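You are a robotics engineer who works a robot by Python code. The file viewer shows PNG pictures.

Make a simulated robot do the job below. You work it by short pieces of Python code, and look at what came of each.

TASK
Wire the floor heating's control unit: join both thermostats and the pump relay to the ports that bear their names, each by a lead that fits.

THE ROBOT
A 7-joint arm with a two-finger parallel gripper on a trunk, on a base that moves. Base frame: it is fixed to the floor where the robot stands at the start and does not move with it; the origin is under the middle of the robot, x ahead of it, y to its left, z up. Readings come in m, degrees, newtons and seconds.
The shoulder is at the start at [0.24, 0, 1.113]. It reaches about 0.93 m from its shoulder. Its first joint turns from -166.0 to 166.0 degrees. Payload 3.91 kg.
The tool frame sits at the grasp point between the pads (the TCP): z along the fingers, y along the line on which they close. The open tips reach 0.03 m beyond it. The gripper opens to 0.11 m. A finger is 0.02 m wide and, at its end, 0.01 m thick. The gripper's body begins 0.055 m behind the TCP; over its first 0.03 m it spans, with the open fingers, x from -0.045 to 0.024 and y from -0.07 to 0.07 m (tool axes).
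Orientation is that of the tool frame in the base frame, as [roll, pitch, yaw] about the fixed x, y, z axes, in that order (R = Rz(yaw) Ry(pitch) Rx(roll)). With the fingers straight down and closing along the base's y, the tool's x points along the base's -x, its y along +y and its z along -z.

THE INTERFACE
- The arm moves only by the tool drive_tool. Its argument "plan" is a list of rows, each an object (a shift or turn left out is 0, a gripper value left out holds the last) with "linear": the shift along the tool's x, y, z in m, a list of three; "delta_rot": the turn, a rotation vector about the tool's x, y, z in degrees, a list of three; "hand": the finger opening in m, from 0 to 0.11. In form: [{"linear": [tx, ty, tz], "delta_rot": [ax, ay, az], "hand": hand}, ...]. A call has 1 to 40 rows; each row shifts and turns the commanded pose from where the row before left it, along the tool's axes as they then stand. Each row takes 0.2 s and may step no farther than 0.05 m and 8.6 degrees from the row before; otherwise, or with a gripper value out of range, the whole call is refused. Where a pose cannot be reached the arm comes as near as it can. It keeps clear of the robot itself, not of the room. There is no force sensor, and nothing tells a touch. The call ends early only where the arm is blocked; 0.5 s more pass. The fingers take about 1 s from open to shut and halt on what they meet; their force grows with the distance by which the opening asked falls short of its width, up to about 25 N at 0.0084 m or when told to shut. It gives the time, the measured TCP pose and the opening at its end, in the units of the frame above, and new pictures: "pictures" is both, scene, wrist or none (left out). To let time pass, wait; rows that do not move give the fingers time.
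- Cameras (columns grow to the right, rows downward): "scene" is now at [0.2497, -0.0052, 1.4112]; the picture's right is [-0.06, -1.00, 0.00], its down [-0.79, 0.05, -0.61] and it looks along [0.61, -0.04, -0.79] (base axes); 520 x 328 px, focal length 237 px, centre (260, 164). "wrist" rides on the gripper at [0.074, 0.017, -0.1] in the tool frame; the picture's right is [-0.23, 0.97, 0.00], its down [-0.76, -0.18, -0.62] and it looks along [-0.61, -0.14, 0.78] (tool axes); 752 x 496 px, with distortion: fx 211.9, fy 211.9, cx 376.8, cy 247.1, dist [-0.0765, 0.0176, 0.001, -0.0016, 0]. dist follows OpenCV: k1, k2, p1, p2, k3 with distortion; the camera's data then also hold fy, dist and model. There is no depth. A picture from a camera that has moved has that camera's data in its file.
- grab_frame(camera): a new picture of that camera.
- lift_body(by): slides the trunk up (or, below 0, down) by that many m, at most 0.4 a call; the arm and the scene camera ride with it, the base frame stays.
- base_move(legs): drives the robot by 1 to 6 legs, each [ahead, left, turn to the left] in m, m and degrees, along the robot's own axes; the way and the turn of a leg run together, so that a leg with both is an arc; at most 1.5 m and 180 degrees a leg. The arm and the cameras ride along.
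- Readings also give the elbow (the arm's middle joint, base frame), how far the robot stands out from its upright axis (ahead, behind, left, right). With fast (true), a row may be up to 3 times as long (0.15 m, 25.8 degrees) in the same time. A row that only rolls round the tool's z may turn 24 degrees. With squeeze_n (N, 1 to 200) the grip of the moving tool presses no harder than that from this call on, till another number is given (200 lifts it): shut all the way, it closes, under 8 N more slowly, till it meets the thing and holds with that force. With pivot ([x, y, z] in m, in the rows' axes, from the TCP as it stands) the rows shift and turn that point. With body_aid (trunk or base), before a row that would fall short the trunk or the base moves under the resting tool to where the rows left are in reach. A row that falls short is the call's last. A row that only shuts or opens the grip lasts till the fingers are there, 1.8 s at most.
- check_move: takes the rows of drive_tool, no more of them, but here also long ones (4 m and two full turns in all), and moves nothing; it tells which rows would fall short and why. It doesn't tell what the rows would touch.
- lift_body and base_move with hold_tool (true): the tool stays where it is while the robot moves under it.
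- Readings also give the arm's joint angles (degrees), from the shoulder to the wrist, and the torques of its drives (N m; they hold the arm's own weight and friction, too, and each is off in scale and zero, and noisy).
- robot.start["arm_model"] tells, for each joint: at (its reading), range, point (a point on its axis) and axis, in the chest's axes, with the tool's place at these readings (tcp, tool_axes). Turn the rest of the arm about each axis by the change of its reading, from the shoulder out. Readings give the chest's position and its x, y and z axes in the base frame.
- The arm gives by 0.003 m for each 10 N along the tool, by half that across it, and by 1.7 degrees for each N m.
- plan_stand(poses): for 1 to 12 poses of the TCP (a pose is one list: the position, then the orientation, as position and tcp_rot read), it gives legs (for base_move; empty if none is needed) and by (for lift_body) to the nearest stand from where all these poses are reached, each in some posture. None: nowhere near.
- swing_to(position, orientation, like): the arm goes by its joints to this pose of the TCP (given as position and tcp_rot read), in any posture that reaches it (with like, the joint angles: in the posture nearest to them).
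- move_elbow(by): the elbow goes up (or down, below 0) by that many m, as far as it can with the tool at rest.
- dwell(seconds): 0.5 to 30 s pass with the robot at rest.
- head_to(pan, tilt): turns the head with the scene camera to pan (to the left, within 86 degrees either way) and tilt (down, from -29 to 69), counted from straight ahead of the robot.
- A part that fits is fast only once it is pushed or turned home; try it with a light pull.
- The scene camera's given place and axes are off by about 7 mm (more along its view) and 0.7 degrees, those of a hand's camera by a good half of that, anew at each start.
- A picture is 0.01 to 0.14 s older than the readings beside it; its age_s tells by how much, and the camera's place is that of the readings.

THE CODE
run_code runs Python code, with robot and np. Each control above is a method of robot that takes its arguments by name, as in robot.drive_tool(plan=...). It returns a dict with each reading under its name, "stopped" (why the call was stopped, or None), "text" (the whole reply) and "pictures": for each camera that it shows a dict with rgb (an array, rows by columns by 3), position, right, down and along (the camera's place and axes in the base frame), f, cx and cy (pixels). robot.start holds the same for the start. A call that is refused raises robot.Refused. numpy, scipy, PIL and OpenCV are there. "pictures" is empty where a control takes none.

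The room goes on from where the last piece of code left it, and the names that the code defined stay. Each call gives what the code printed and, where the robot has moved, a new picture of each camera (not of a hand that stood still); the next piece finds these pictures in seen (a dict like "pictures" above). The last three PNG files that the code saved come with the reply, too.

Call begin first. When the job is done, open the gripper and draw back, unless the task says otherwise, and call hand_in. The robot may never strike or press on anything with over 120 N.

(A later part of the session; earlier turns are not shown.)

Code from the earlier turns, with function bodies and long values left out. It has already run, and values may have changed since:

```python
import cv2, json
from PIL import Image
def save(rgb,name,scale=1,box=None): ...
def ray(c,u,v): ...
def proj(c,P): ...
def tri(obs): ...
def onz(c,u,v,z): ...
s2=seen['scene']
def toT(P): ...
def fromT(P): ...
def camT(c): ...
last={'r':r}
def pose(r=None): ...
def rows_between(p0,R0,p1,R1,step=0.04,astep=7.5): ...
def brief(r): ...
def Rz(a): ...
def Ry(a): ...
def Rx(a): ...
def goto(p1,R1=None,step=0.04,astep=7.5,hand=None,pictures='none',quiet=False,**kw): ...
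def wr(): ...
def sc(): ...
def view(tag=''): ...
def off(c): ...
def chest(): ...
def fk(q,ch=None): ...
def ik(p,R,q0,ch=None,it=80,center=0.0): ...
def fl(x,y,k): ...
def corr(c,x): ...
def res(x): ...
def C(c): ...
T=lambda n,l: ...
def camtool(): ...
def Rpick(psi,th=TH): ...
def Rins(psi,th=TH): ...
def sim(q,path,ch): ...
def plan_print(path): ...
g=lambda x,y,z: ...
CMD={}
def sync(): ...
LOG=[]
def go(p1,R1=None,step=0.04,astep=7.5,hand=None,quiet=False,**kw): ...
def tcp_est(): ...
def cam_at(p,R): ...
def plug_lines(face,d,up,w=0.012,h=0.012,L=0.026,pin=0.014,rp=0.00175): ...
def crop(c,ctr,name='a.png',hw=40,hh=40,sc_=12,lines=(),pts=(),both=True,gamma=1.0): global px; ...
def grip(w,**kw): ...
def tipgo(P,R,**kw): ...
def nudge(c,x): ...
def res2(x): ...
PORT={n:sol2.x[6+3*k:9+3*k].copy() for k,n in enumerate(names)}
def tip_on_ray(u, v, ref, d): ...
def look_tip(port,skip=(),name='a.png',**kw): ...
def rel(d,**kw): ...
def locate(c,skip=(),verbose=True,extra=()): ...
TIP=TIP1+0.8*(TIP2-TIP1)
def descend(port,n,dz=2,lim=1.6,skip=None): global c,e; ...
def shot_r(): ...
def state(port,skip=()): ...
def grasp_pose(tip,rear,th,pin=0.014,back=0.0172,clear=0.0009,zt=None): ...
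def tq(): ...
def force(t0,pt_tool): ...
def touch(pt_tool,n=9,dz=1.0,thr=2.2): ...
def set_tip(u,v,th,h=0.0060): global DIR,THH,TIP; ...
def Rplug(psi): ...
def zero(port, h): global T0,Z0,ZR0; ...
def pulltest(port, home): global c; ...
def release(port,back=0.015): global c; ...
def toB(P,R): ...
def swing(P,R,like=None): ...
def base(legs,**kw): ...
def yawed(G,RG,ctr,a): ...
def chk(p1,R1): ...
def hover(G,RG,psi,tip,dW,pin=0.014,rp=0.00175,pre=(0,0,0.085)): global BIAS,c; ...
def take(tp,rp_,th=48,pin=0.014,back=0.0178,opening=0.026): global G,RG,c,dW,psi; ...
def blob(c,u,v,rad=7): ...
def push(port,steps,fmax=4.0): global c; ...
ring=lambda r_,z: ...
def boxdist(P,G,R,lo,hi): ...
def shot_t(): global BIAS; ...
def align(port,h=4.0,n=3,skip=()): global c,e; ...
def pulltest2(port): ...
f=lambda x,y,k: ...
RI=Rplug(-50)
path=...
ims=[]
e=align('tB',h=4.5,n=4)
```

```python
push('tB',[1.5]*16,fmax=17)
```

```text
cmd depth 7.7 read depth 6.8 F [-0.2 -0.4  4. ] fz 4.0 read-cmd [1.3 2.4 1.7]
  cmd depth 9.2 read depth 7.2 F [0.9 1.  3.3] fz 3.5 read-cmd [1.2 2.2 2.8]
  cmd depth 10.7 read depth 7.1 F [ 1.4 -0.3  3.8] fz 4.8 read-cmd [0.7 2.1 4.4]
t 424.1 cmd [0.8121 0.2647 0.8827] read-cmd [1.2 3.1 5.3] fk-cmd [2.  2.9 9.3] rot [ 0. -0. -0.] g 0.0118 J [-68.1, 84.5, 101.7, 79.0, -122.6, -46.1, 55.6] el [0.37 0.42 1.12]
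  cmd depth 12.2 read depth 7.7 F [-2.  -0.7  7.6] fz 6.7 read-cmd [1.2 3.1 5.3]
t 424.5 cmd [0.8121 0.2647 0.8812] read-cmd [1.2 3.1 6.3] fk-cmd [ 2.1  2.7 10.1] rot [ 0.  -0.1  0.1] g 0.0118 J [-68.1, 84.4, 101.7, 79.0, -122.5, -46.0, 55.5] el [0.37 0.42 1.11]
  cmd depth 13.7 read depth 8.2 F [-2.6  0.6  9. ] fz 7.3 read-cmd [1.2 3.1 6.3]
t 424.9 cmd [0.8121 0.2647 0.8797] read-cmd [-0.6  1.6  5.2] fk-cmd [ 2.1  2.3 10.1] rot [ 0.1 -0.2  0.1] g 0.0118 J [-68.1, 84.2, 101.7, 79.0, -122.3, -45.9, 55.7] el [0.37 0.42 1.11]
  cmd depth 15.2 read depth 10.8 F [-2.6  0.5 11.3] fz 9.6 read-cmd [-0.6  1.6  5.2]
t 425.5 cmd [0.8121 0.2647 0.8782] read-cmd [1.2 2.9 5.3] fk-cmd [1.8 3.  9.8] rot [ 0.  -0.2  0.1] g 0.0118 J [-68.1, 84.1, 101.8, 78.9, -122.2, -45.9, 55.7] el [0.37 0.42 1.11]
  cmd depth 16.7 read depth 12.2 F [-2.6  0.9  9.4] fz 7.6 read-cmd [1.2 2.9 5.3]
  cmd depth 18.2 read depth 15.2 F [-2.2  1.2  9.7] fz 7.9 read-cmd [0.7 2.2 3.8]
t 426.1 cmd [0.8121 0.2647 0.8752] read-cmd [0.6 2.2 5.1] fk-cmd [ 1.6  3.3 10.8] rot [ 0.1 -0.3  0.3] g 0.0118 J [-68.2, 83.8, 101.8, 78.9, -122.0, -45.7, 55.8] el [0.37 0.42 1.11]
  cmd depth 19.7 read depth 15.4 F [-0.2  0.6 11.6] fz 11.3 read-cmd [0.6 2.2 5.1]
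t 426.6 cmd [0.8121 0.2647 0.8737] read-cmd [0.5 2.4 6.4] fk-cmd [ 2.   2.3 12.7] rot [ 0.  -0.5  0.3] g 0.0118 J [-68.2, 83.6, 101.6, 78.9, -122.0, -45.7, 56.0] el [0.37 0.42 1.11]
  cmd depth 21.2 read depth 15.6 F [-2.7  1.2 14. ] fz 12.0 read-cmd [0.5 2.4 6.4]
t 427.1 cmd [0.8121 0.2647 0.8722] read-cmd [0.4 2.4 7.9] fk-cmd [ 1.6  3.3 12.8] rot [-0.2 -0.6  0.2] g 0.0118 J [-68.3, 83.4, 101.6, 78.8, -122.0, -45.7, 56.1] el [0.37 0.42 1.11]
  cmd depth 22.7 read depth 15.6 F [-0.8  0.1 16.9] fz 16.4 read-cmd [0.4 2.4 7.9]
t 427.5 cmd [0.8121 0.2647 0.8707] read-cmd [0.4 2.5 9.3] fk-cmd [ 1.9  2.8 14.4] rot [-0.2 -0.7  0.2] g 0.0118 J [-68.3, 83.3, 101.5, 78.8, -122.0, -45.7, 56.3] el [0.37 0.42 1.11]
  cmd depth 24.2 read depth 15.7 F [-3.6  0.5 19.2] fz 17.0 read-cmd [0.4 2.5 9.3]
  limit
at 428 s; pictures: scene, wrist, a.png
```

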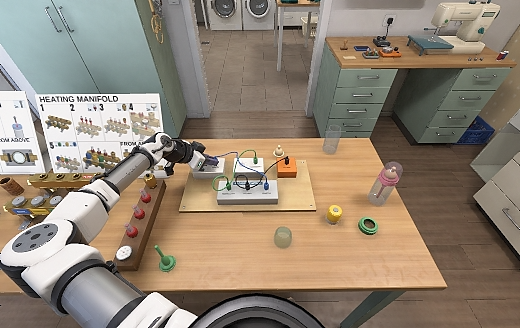

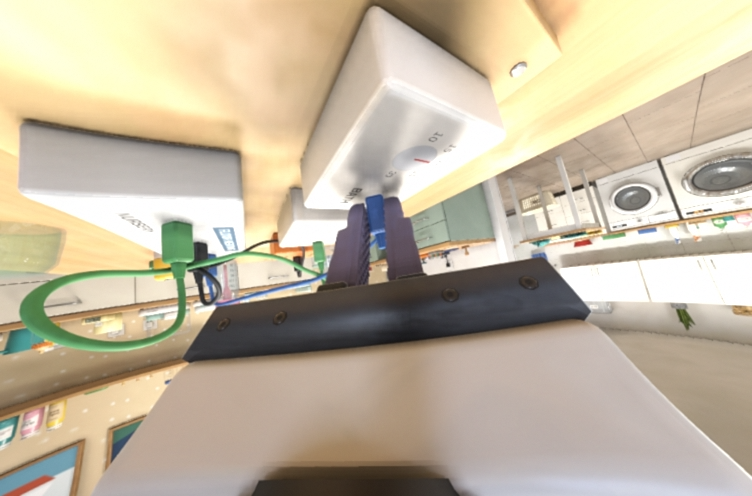

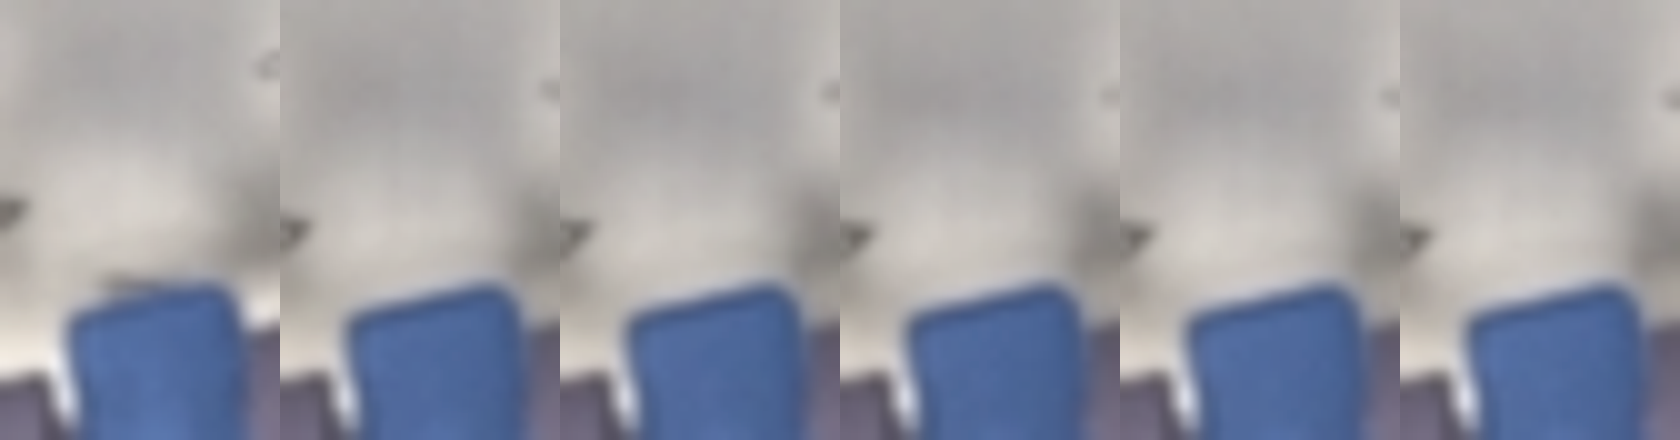

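```python
pulltest2('tB'); release('tB',back=0.0)
go(CMD['p']+[-0.01,0,0.09],step=0.015)
go([0.70,0.22,1.05],Rpick(-30,-25),step=0.025)
save(sc()['rgb'],'c.png',5,(150,120,340,250))
```

```text
t 427.9 cmd [0.8121 0.2647 0.8722] read-cmd [0.4 2.5 7.8] fk-cmd [ 2.2  3.3 13.7] rot [-0.3 -0.6  0.2] g 0.0118 J [-68.3, 83.3, 101.4, 78.7, -122.1, -45.8, 56.3] el [0.37 0.42 1.11]
t 428.3 cmd [0.8121 0.2647 0.8737] read-cmd [0.5 2.5 6.4] fk-cmd [ 2.3  2.8 12.6] rot [-0.1 -0.5  0.2] g 0.0118 J [-68.2, 83.4, 101.4, 78.7, -122.0, -45.9, 56.1] el [0.37 0.42 1.11]
t 428.7 cmd [0.8121 0.2647 0.8752] read-cmd [0.6 2.4 4.9] fk-cmd [ 1.8  2.1 10.9] rot [-0.1 -0.4  0.2] g 0.0118 J [-68.2, 83.4, 101.4, 78.8, -121.9, -46.0, 56.0] el [0.37 0.42 1.11]
pull [ 1.   2.9 -4.8] read depth 15.2
t 432.7 cmd [0.8121 0.2647 0.8748] read-cmd [0.5 2.3 5.5] fk-cmd [1.7 2.5 6.1] rot [ 0.1 -0.4  0. ] g 0.0118 J [-68.1, 83.0, 101.6, 78.6, -121.3, -45.8, 56.1] el [0.37 0.41 1.11]
t 433.2 cmd [0.8121 0.2647 0.8728] read-cmd [0.4 2.3 7.4] fk-cmd [1.8 2.9 7.6] rot [ 0.1 -0.5  0.1] g 0.0118 J [-68.2, 82.8, 101.5, 78.6, -121.2, -45.7, 56.1] el [0.37 0.42 1.11]
t 433.8 cmd [0.8121 0.2647 0.8708] read-cmd [0.3 2.3 9.3] fk-cmd [2.1 3.5 9.9] rot [-0.1 -0.7  0.1] g 0.0118 J [-68.3, 82.7, 101.4, 78.6, -121.2, -45.6, 56.3] el [0.37 0.41 1.11]
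push [-1.6  1.3 17.6] read depth 15.6
t 434.2 cmd [0.8121 0.2647 0.8723] read-cmd [0.3 2.3 7.8] fk-cmd [1.5 2.6 8.4] rot [-0.1 -0.7  0.2] g 0.0118 J [-68.3, 82.7, 101.4, 78.7, -121.2, -45.7, 56.2] el [0.37 0.41 1.11]
t 434.6 cmd [0.8121 0.2647 0.8738] read-cmd [0.4 2.3 6.3] fk-cmd [1.4 2.2 6.5] rot [ 0.  -0.5  0.2] g 0.0118 J [-68.2, 82.7, 101.4, 78.6, -121.2, -45.9, 56.1] el [0.37 0.41 1.11]
t 434.9 cmd [0.8121 0.2647 0.8753] read-cmd [0.5 2.3 4.9] fk-cmd [1.6 2.9 5.6] rot [ 0.1 -0.4  0.2] g 0.0118 J [-68.2, 82.8, 101.4, 78.6, -121.1, -45.9, 56.0] el [0.37 0.42 1.11]
rest [-1.9  1.   3.2] read depth 15.4
grip 0.0281 None
t 437.6 cmd [0.7987 0.2807 0.8998] read-cmd [1.2 2.7 2.7] fk-cmd [1.8 1.8 1.9] rot [ 0.2 -0.   0. ] g 0.0281 J [-71.1, 84.2, 99.9, 80.9, -121.1, -48.2, 55.4] el [0.35 0.42 1.12]
t 439.3 cmd [0.7887 0.2807 0.9898] read-cmd [1.6 0.1 0.9] fk-cmd [ 2.7 -0.1 -5.5] rot [ 0.2  0.  -0.1] g 0.0281 J [-73.6, 89.9, 94.1, 85.8, -121.7, -53.0, 49.1] el [0.34 0.43 1.16]
t 440.7 cmd [0.7  0.22 1.05] read-cmd [2.1 0.2 2. ] fk-cmd [2.  1.4 3.3] rot [0.1 0.3 0.2] g 0.0281 J [-78.8, 113.2, 93.8, 112.0, -109.8, -53.4, -1.4] el [0.3  0.42 1.3 ]
at 441 s; pictures: scene, wrist, b.png, c.png
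```

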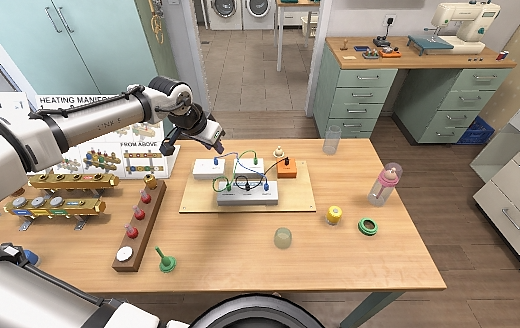

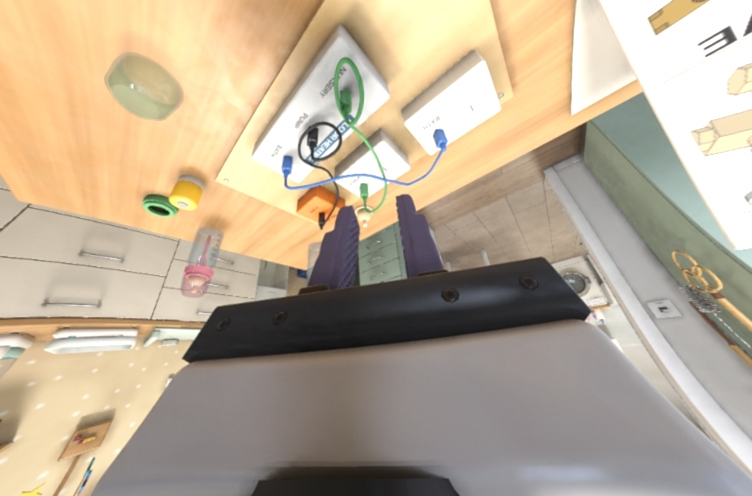

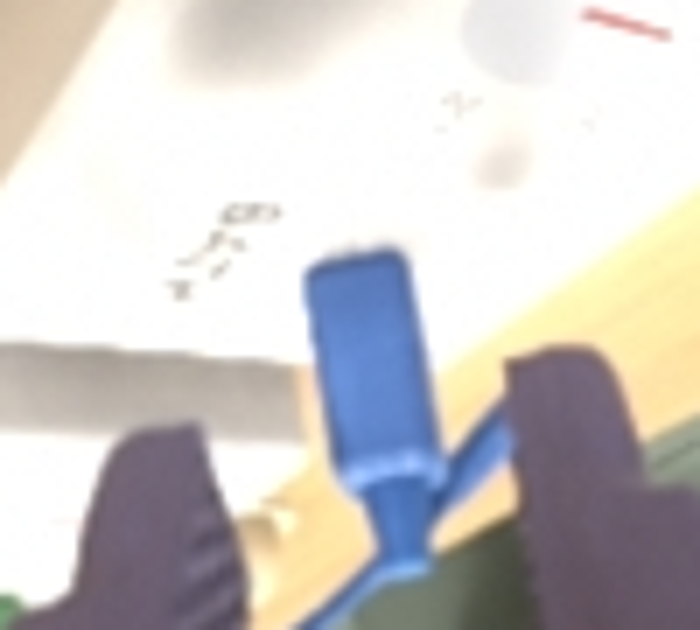

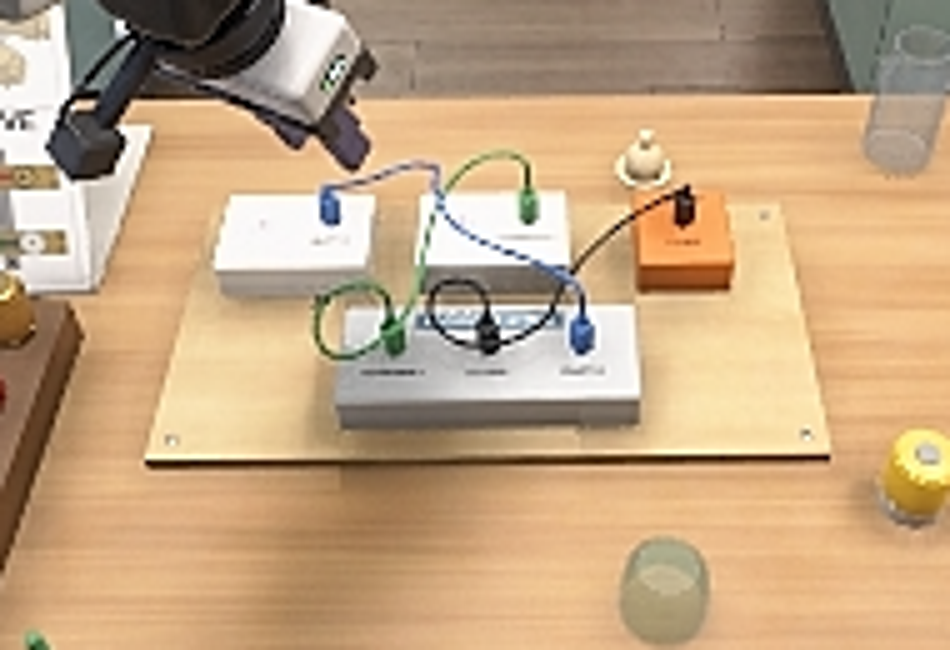

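```python
grip(0.08)
Rv=Rins(0,46)
for P,R in [([0.66,0.15,1.0],Rpick(-10,-30)),([0.635,0.125,0.93],Rv),([0.635,0.125,0.895],Rv)]:
    t=chk(P,R)['text']
    if 'every row' not in t: print(t); break
    go(P,R,step=0.02)
e1=shot_r()
def plugcrops(c,ns,name):
    ims=[]
    for n in ns:
        P=PORT[n]; d=np.linalg.norm(P-c['position'])
        ims.append(crop(c,proj(c,P+[0,0,0.012]),name=None,hw=20,hh=28,sc_=10,both=False,pts=[P,P+[0,0,0.0255]],gamma=0.8))
    Image.fromarray(np.hstack(ims)).save(name)
plugcrops(e1,['cB','cP','cN'],'a.png')
save(np.rot90(e1['rgb'][90:280,190:600],2),'b.png',3.5)
```

```text
grip 0.0801 None
t 443.2 cmd [0.66 0.15 1.  ] read-cmd [0.5 2.5 2.5] fk-cmd [1.5 1.7 9.7] rot [0.1 0.1 0.1] g 0.0801 J [-76.8, 108.7, 94.1, 130.6, -77.5, -54.5, -52.8] el [0.32 0.42 1.27]
t 444.5 cmd [0.635 0.125 0.93 ] read-cmd [2.2 2.  2.4] fk-cmd [ 2.   1.6 10.6] rot [ 0.1  0.1 -0.1] g 0.0801 J [-74.6, 95.3, 106.7, 141.9, -34.6, -64.8, -84.4] el [0.33 0.44 1.17]
t 445.3 cmd [0.635 0.125 0.895] read-cmd [2.5 1.8 1.8] fk-cmd [ 2.7  1.5 14.5] rot [ 0.1  0.2 -0.1] g 0.0801 J [-73.7, 92.1, 111.5, 140.2, -28.9, -64.6, -85.3] el [0.34 0.44 1.15]
at 445 s; pictures: scene, wrist, a.png, b.png
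```

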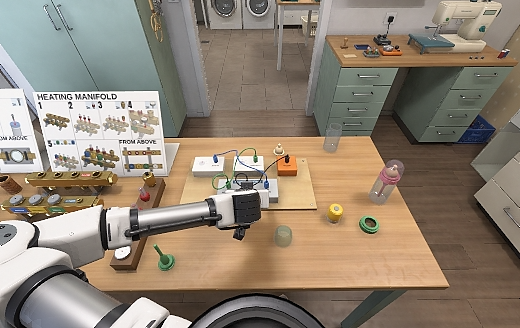

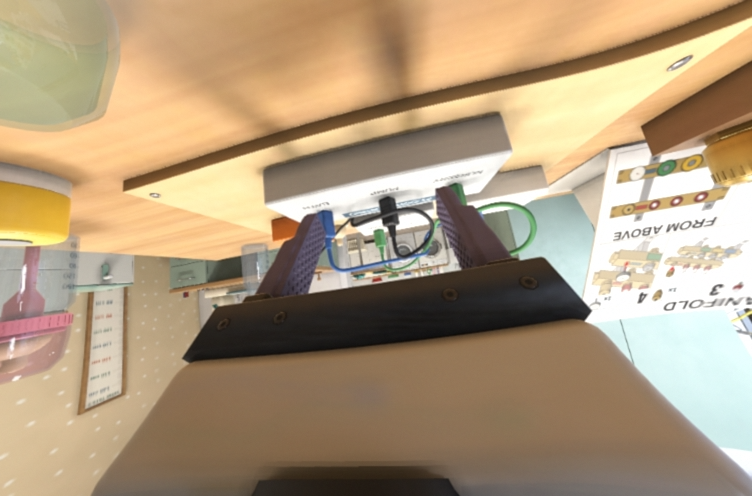

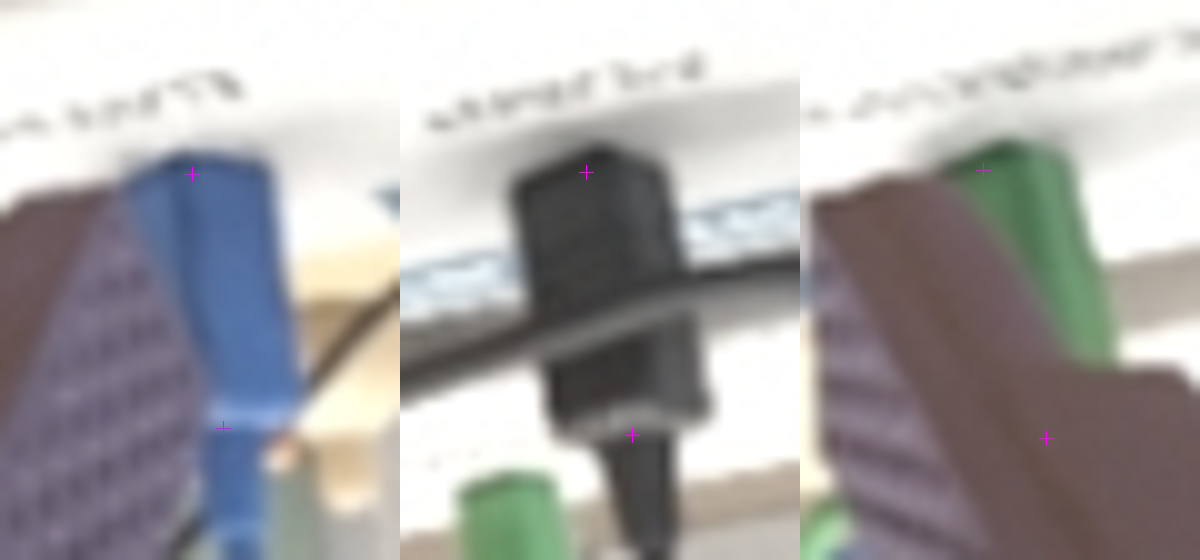

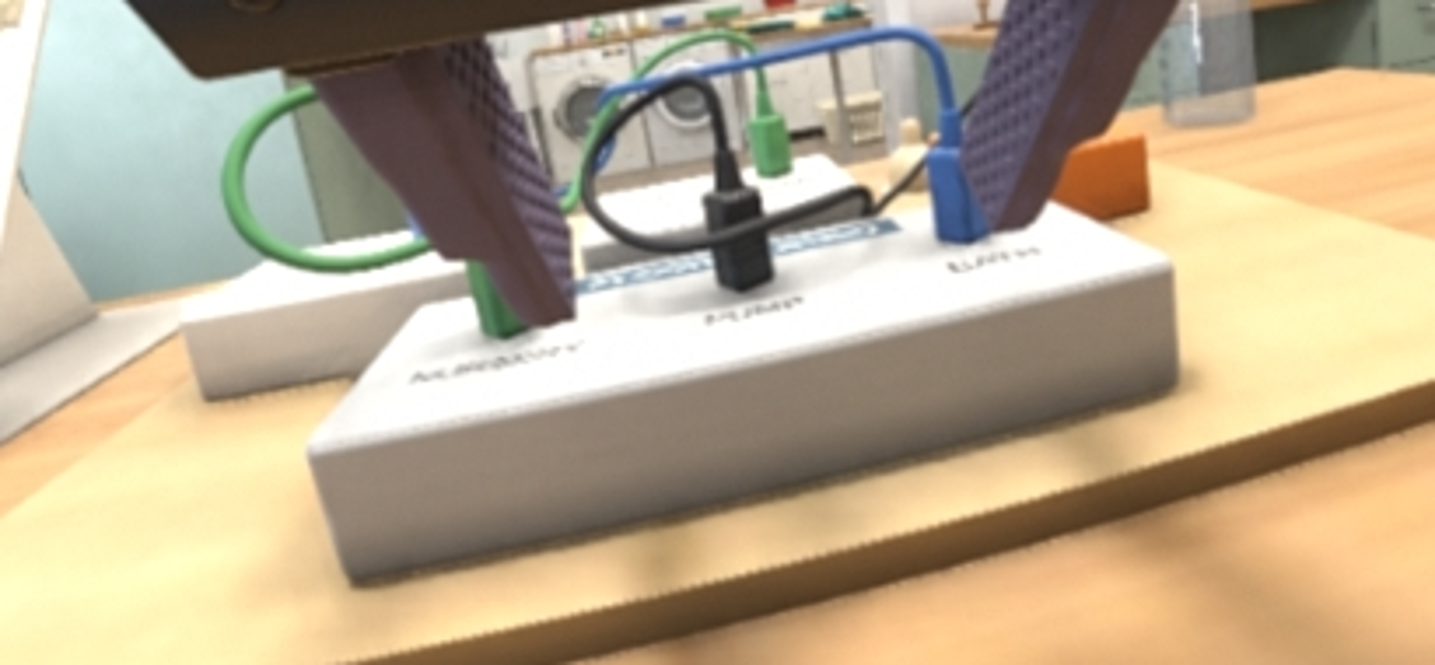

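```python
go([0.64,0.125,0.97],Rv,step=0.02,hand=0.11)
go([0.70,0.12,1.0],Rv,step=0.03); go([0.78,0.11,1.0],Rv,step=0.03)
e2=shot_r(); plugcrops(e2,['tP','tN','tB'],'a.png')
go([0.68,0.12,1.08],Rpick(0,-25),step=0.03)
go([0.56,0.30,1.16],Rpick(-10,-10),step=0.03)
r=robot.dwell(seconds=3); last['r']=r
s9=sc()
first=camT(s2)
pts=[onz(first,u,v,0.805) for u,v in dict(pink=(353,202),glass=(308,149),yel=(304,222),ring=(341,231),cap=(247,246),stem=(118,272),teat=(253,152),board=(286,212),rack=(90,279)).values()]
a=cv2.resize(np.asarray(s9['rgb']).astype(np.uint8),None,fx=3,fy=3,interpolation=cv2.INTER_CUBIC)
for P in pts: cv2.drawMarker(a,tuple(((proj(s9,P)+0.5)*3).astype(int).tolist()),(255,0,255),cv2.MARKER_CROSS,14,2)
Image.fromarray(a).save('b.png'); print(r['grip_width'])
```

```text
t 446.6 cmd [0.64  0.125 0.97 ] read-cmd [0.9 0.9 1.4] fk-cmd [ 1.3  0.7 14.1] rot [0.2 0.2 0. ] g 0.11 J [-75.3, 99.8, 99.3, 142.4, -43.9, -64.6, -82.5] el [0.33 0.44 1.2 ]
t 447.5 cmd [0.7  0.12 1.  ] read-cmd [ 1.3  2.6 -0.4] fk-cmd [ 1.9  2.5 13.6] rot [0.2 0.3 0. ] g 0.11 J [-69.5, 102.3, 95.4, 131.9, -52.1, -62.0, -77.5] el [0.36 0.42 1.22]
t 448.6 cmd [0.78 0.11 1.  ] read-cmd [1.7 0.7 0.4] fk-cmd [2.6 1.2 7.3] rot [0.2 0.3 0. ] g 0.11 J [-59.6, 100.3, 97.3, 116.7, -53.9, -59.2, -72.2] el [0.42 0.39 1.21]
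t 450.0 cmd [0.68 0.12 1.08] read-cmd [0.7 0.5 1.4] fk-cmd [1.3 1.4 7.8] rot [ 0.3 -0.1  0. ] g 0.11 J [-67.9, 107.6, 81.0, 122.6, -88.0, -74.7, -59.7] el [0.36 0.4  1.27]
t 452.0 cmd [0.56 0.3  1.16] read-cmd [0.  0.4 2. ] fk-cmd [ 1.5  0.4 10. ] rot [0.1 0.1 0.1] g 0.11 J [-94.8, 104.9, 65.1, 116.6, -112.0, -95.1, -18.5] el [0.21 0.45 1.26]
0.11
at 455 s; pictures: scene, wrist, a.png, b.png
```

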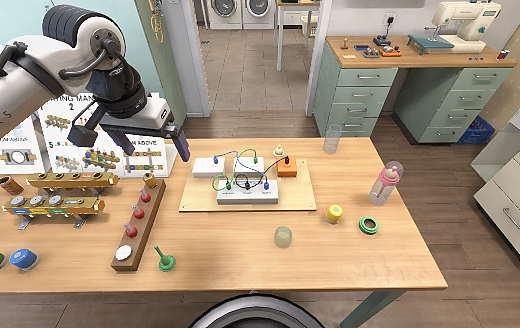

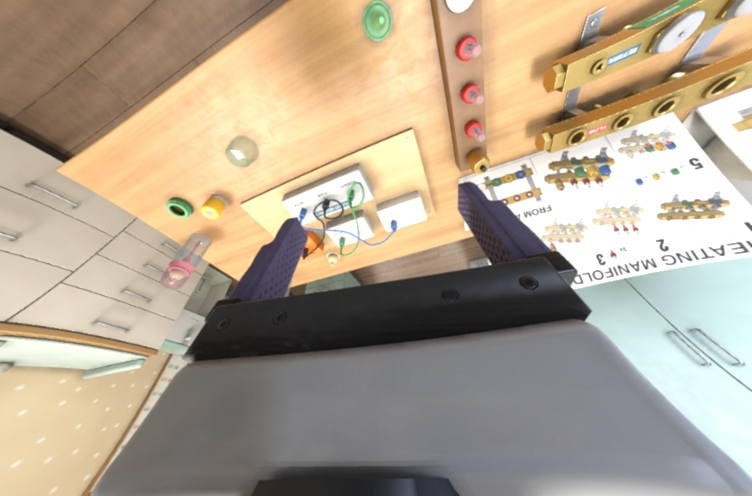

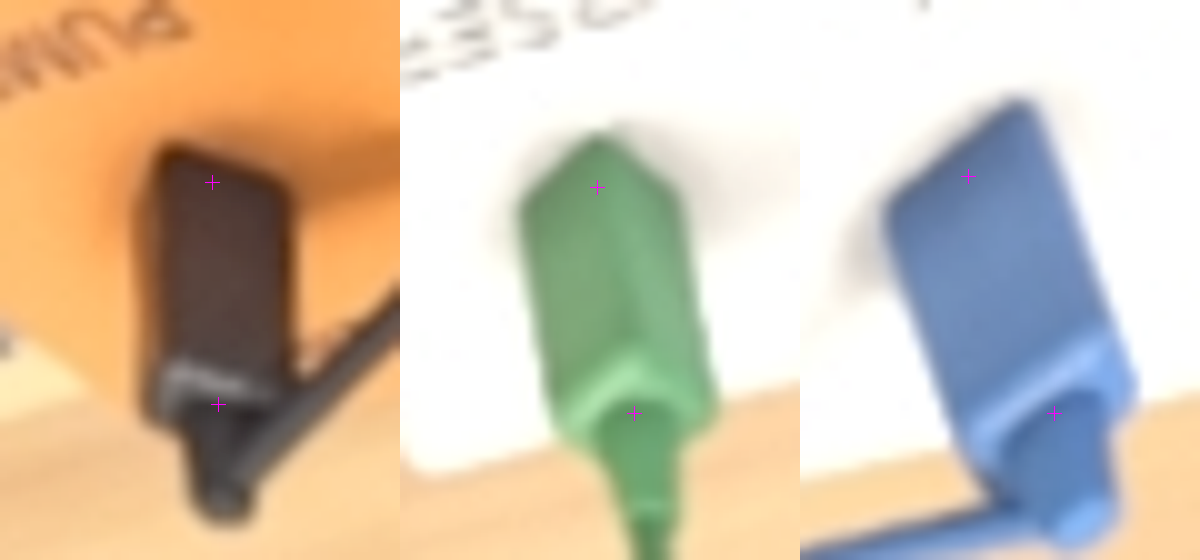

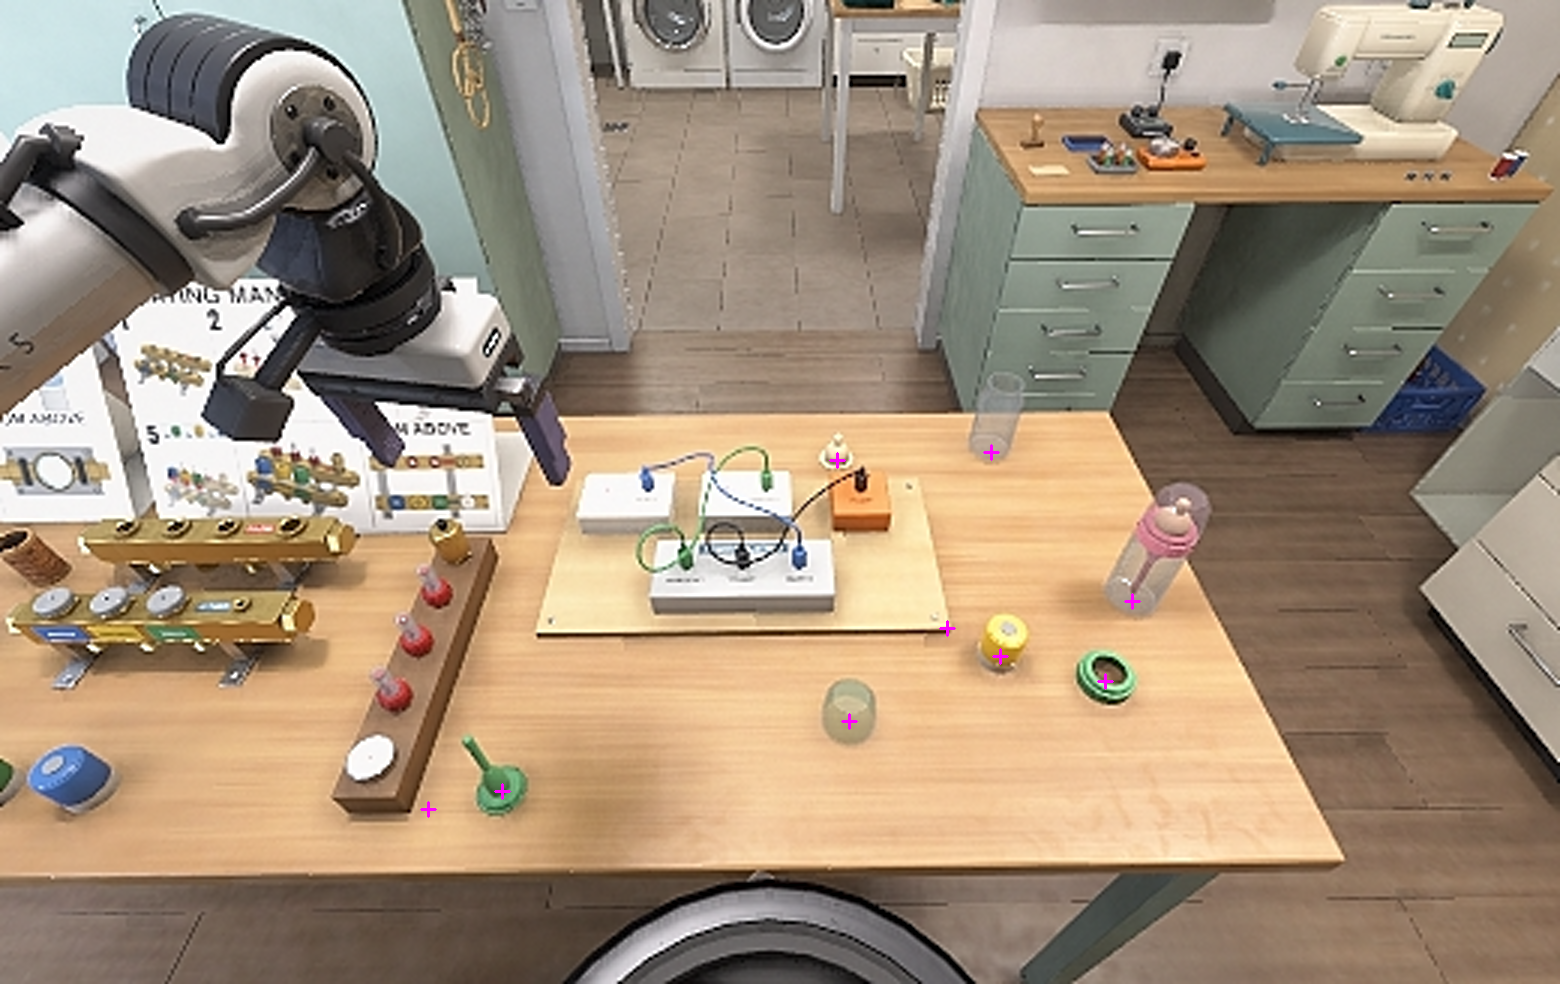

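Request:
hand_in()

```text
Handed in.
```

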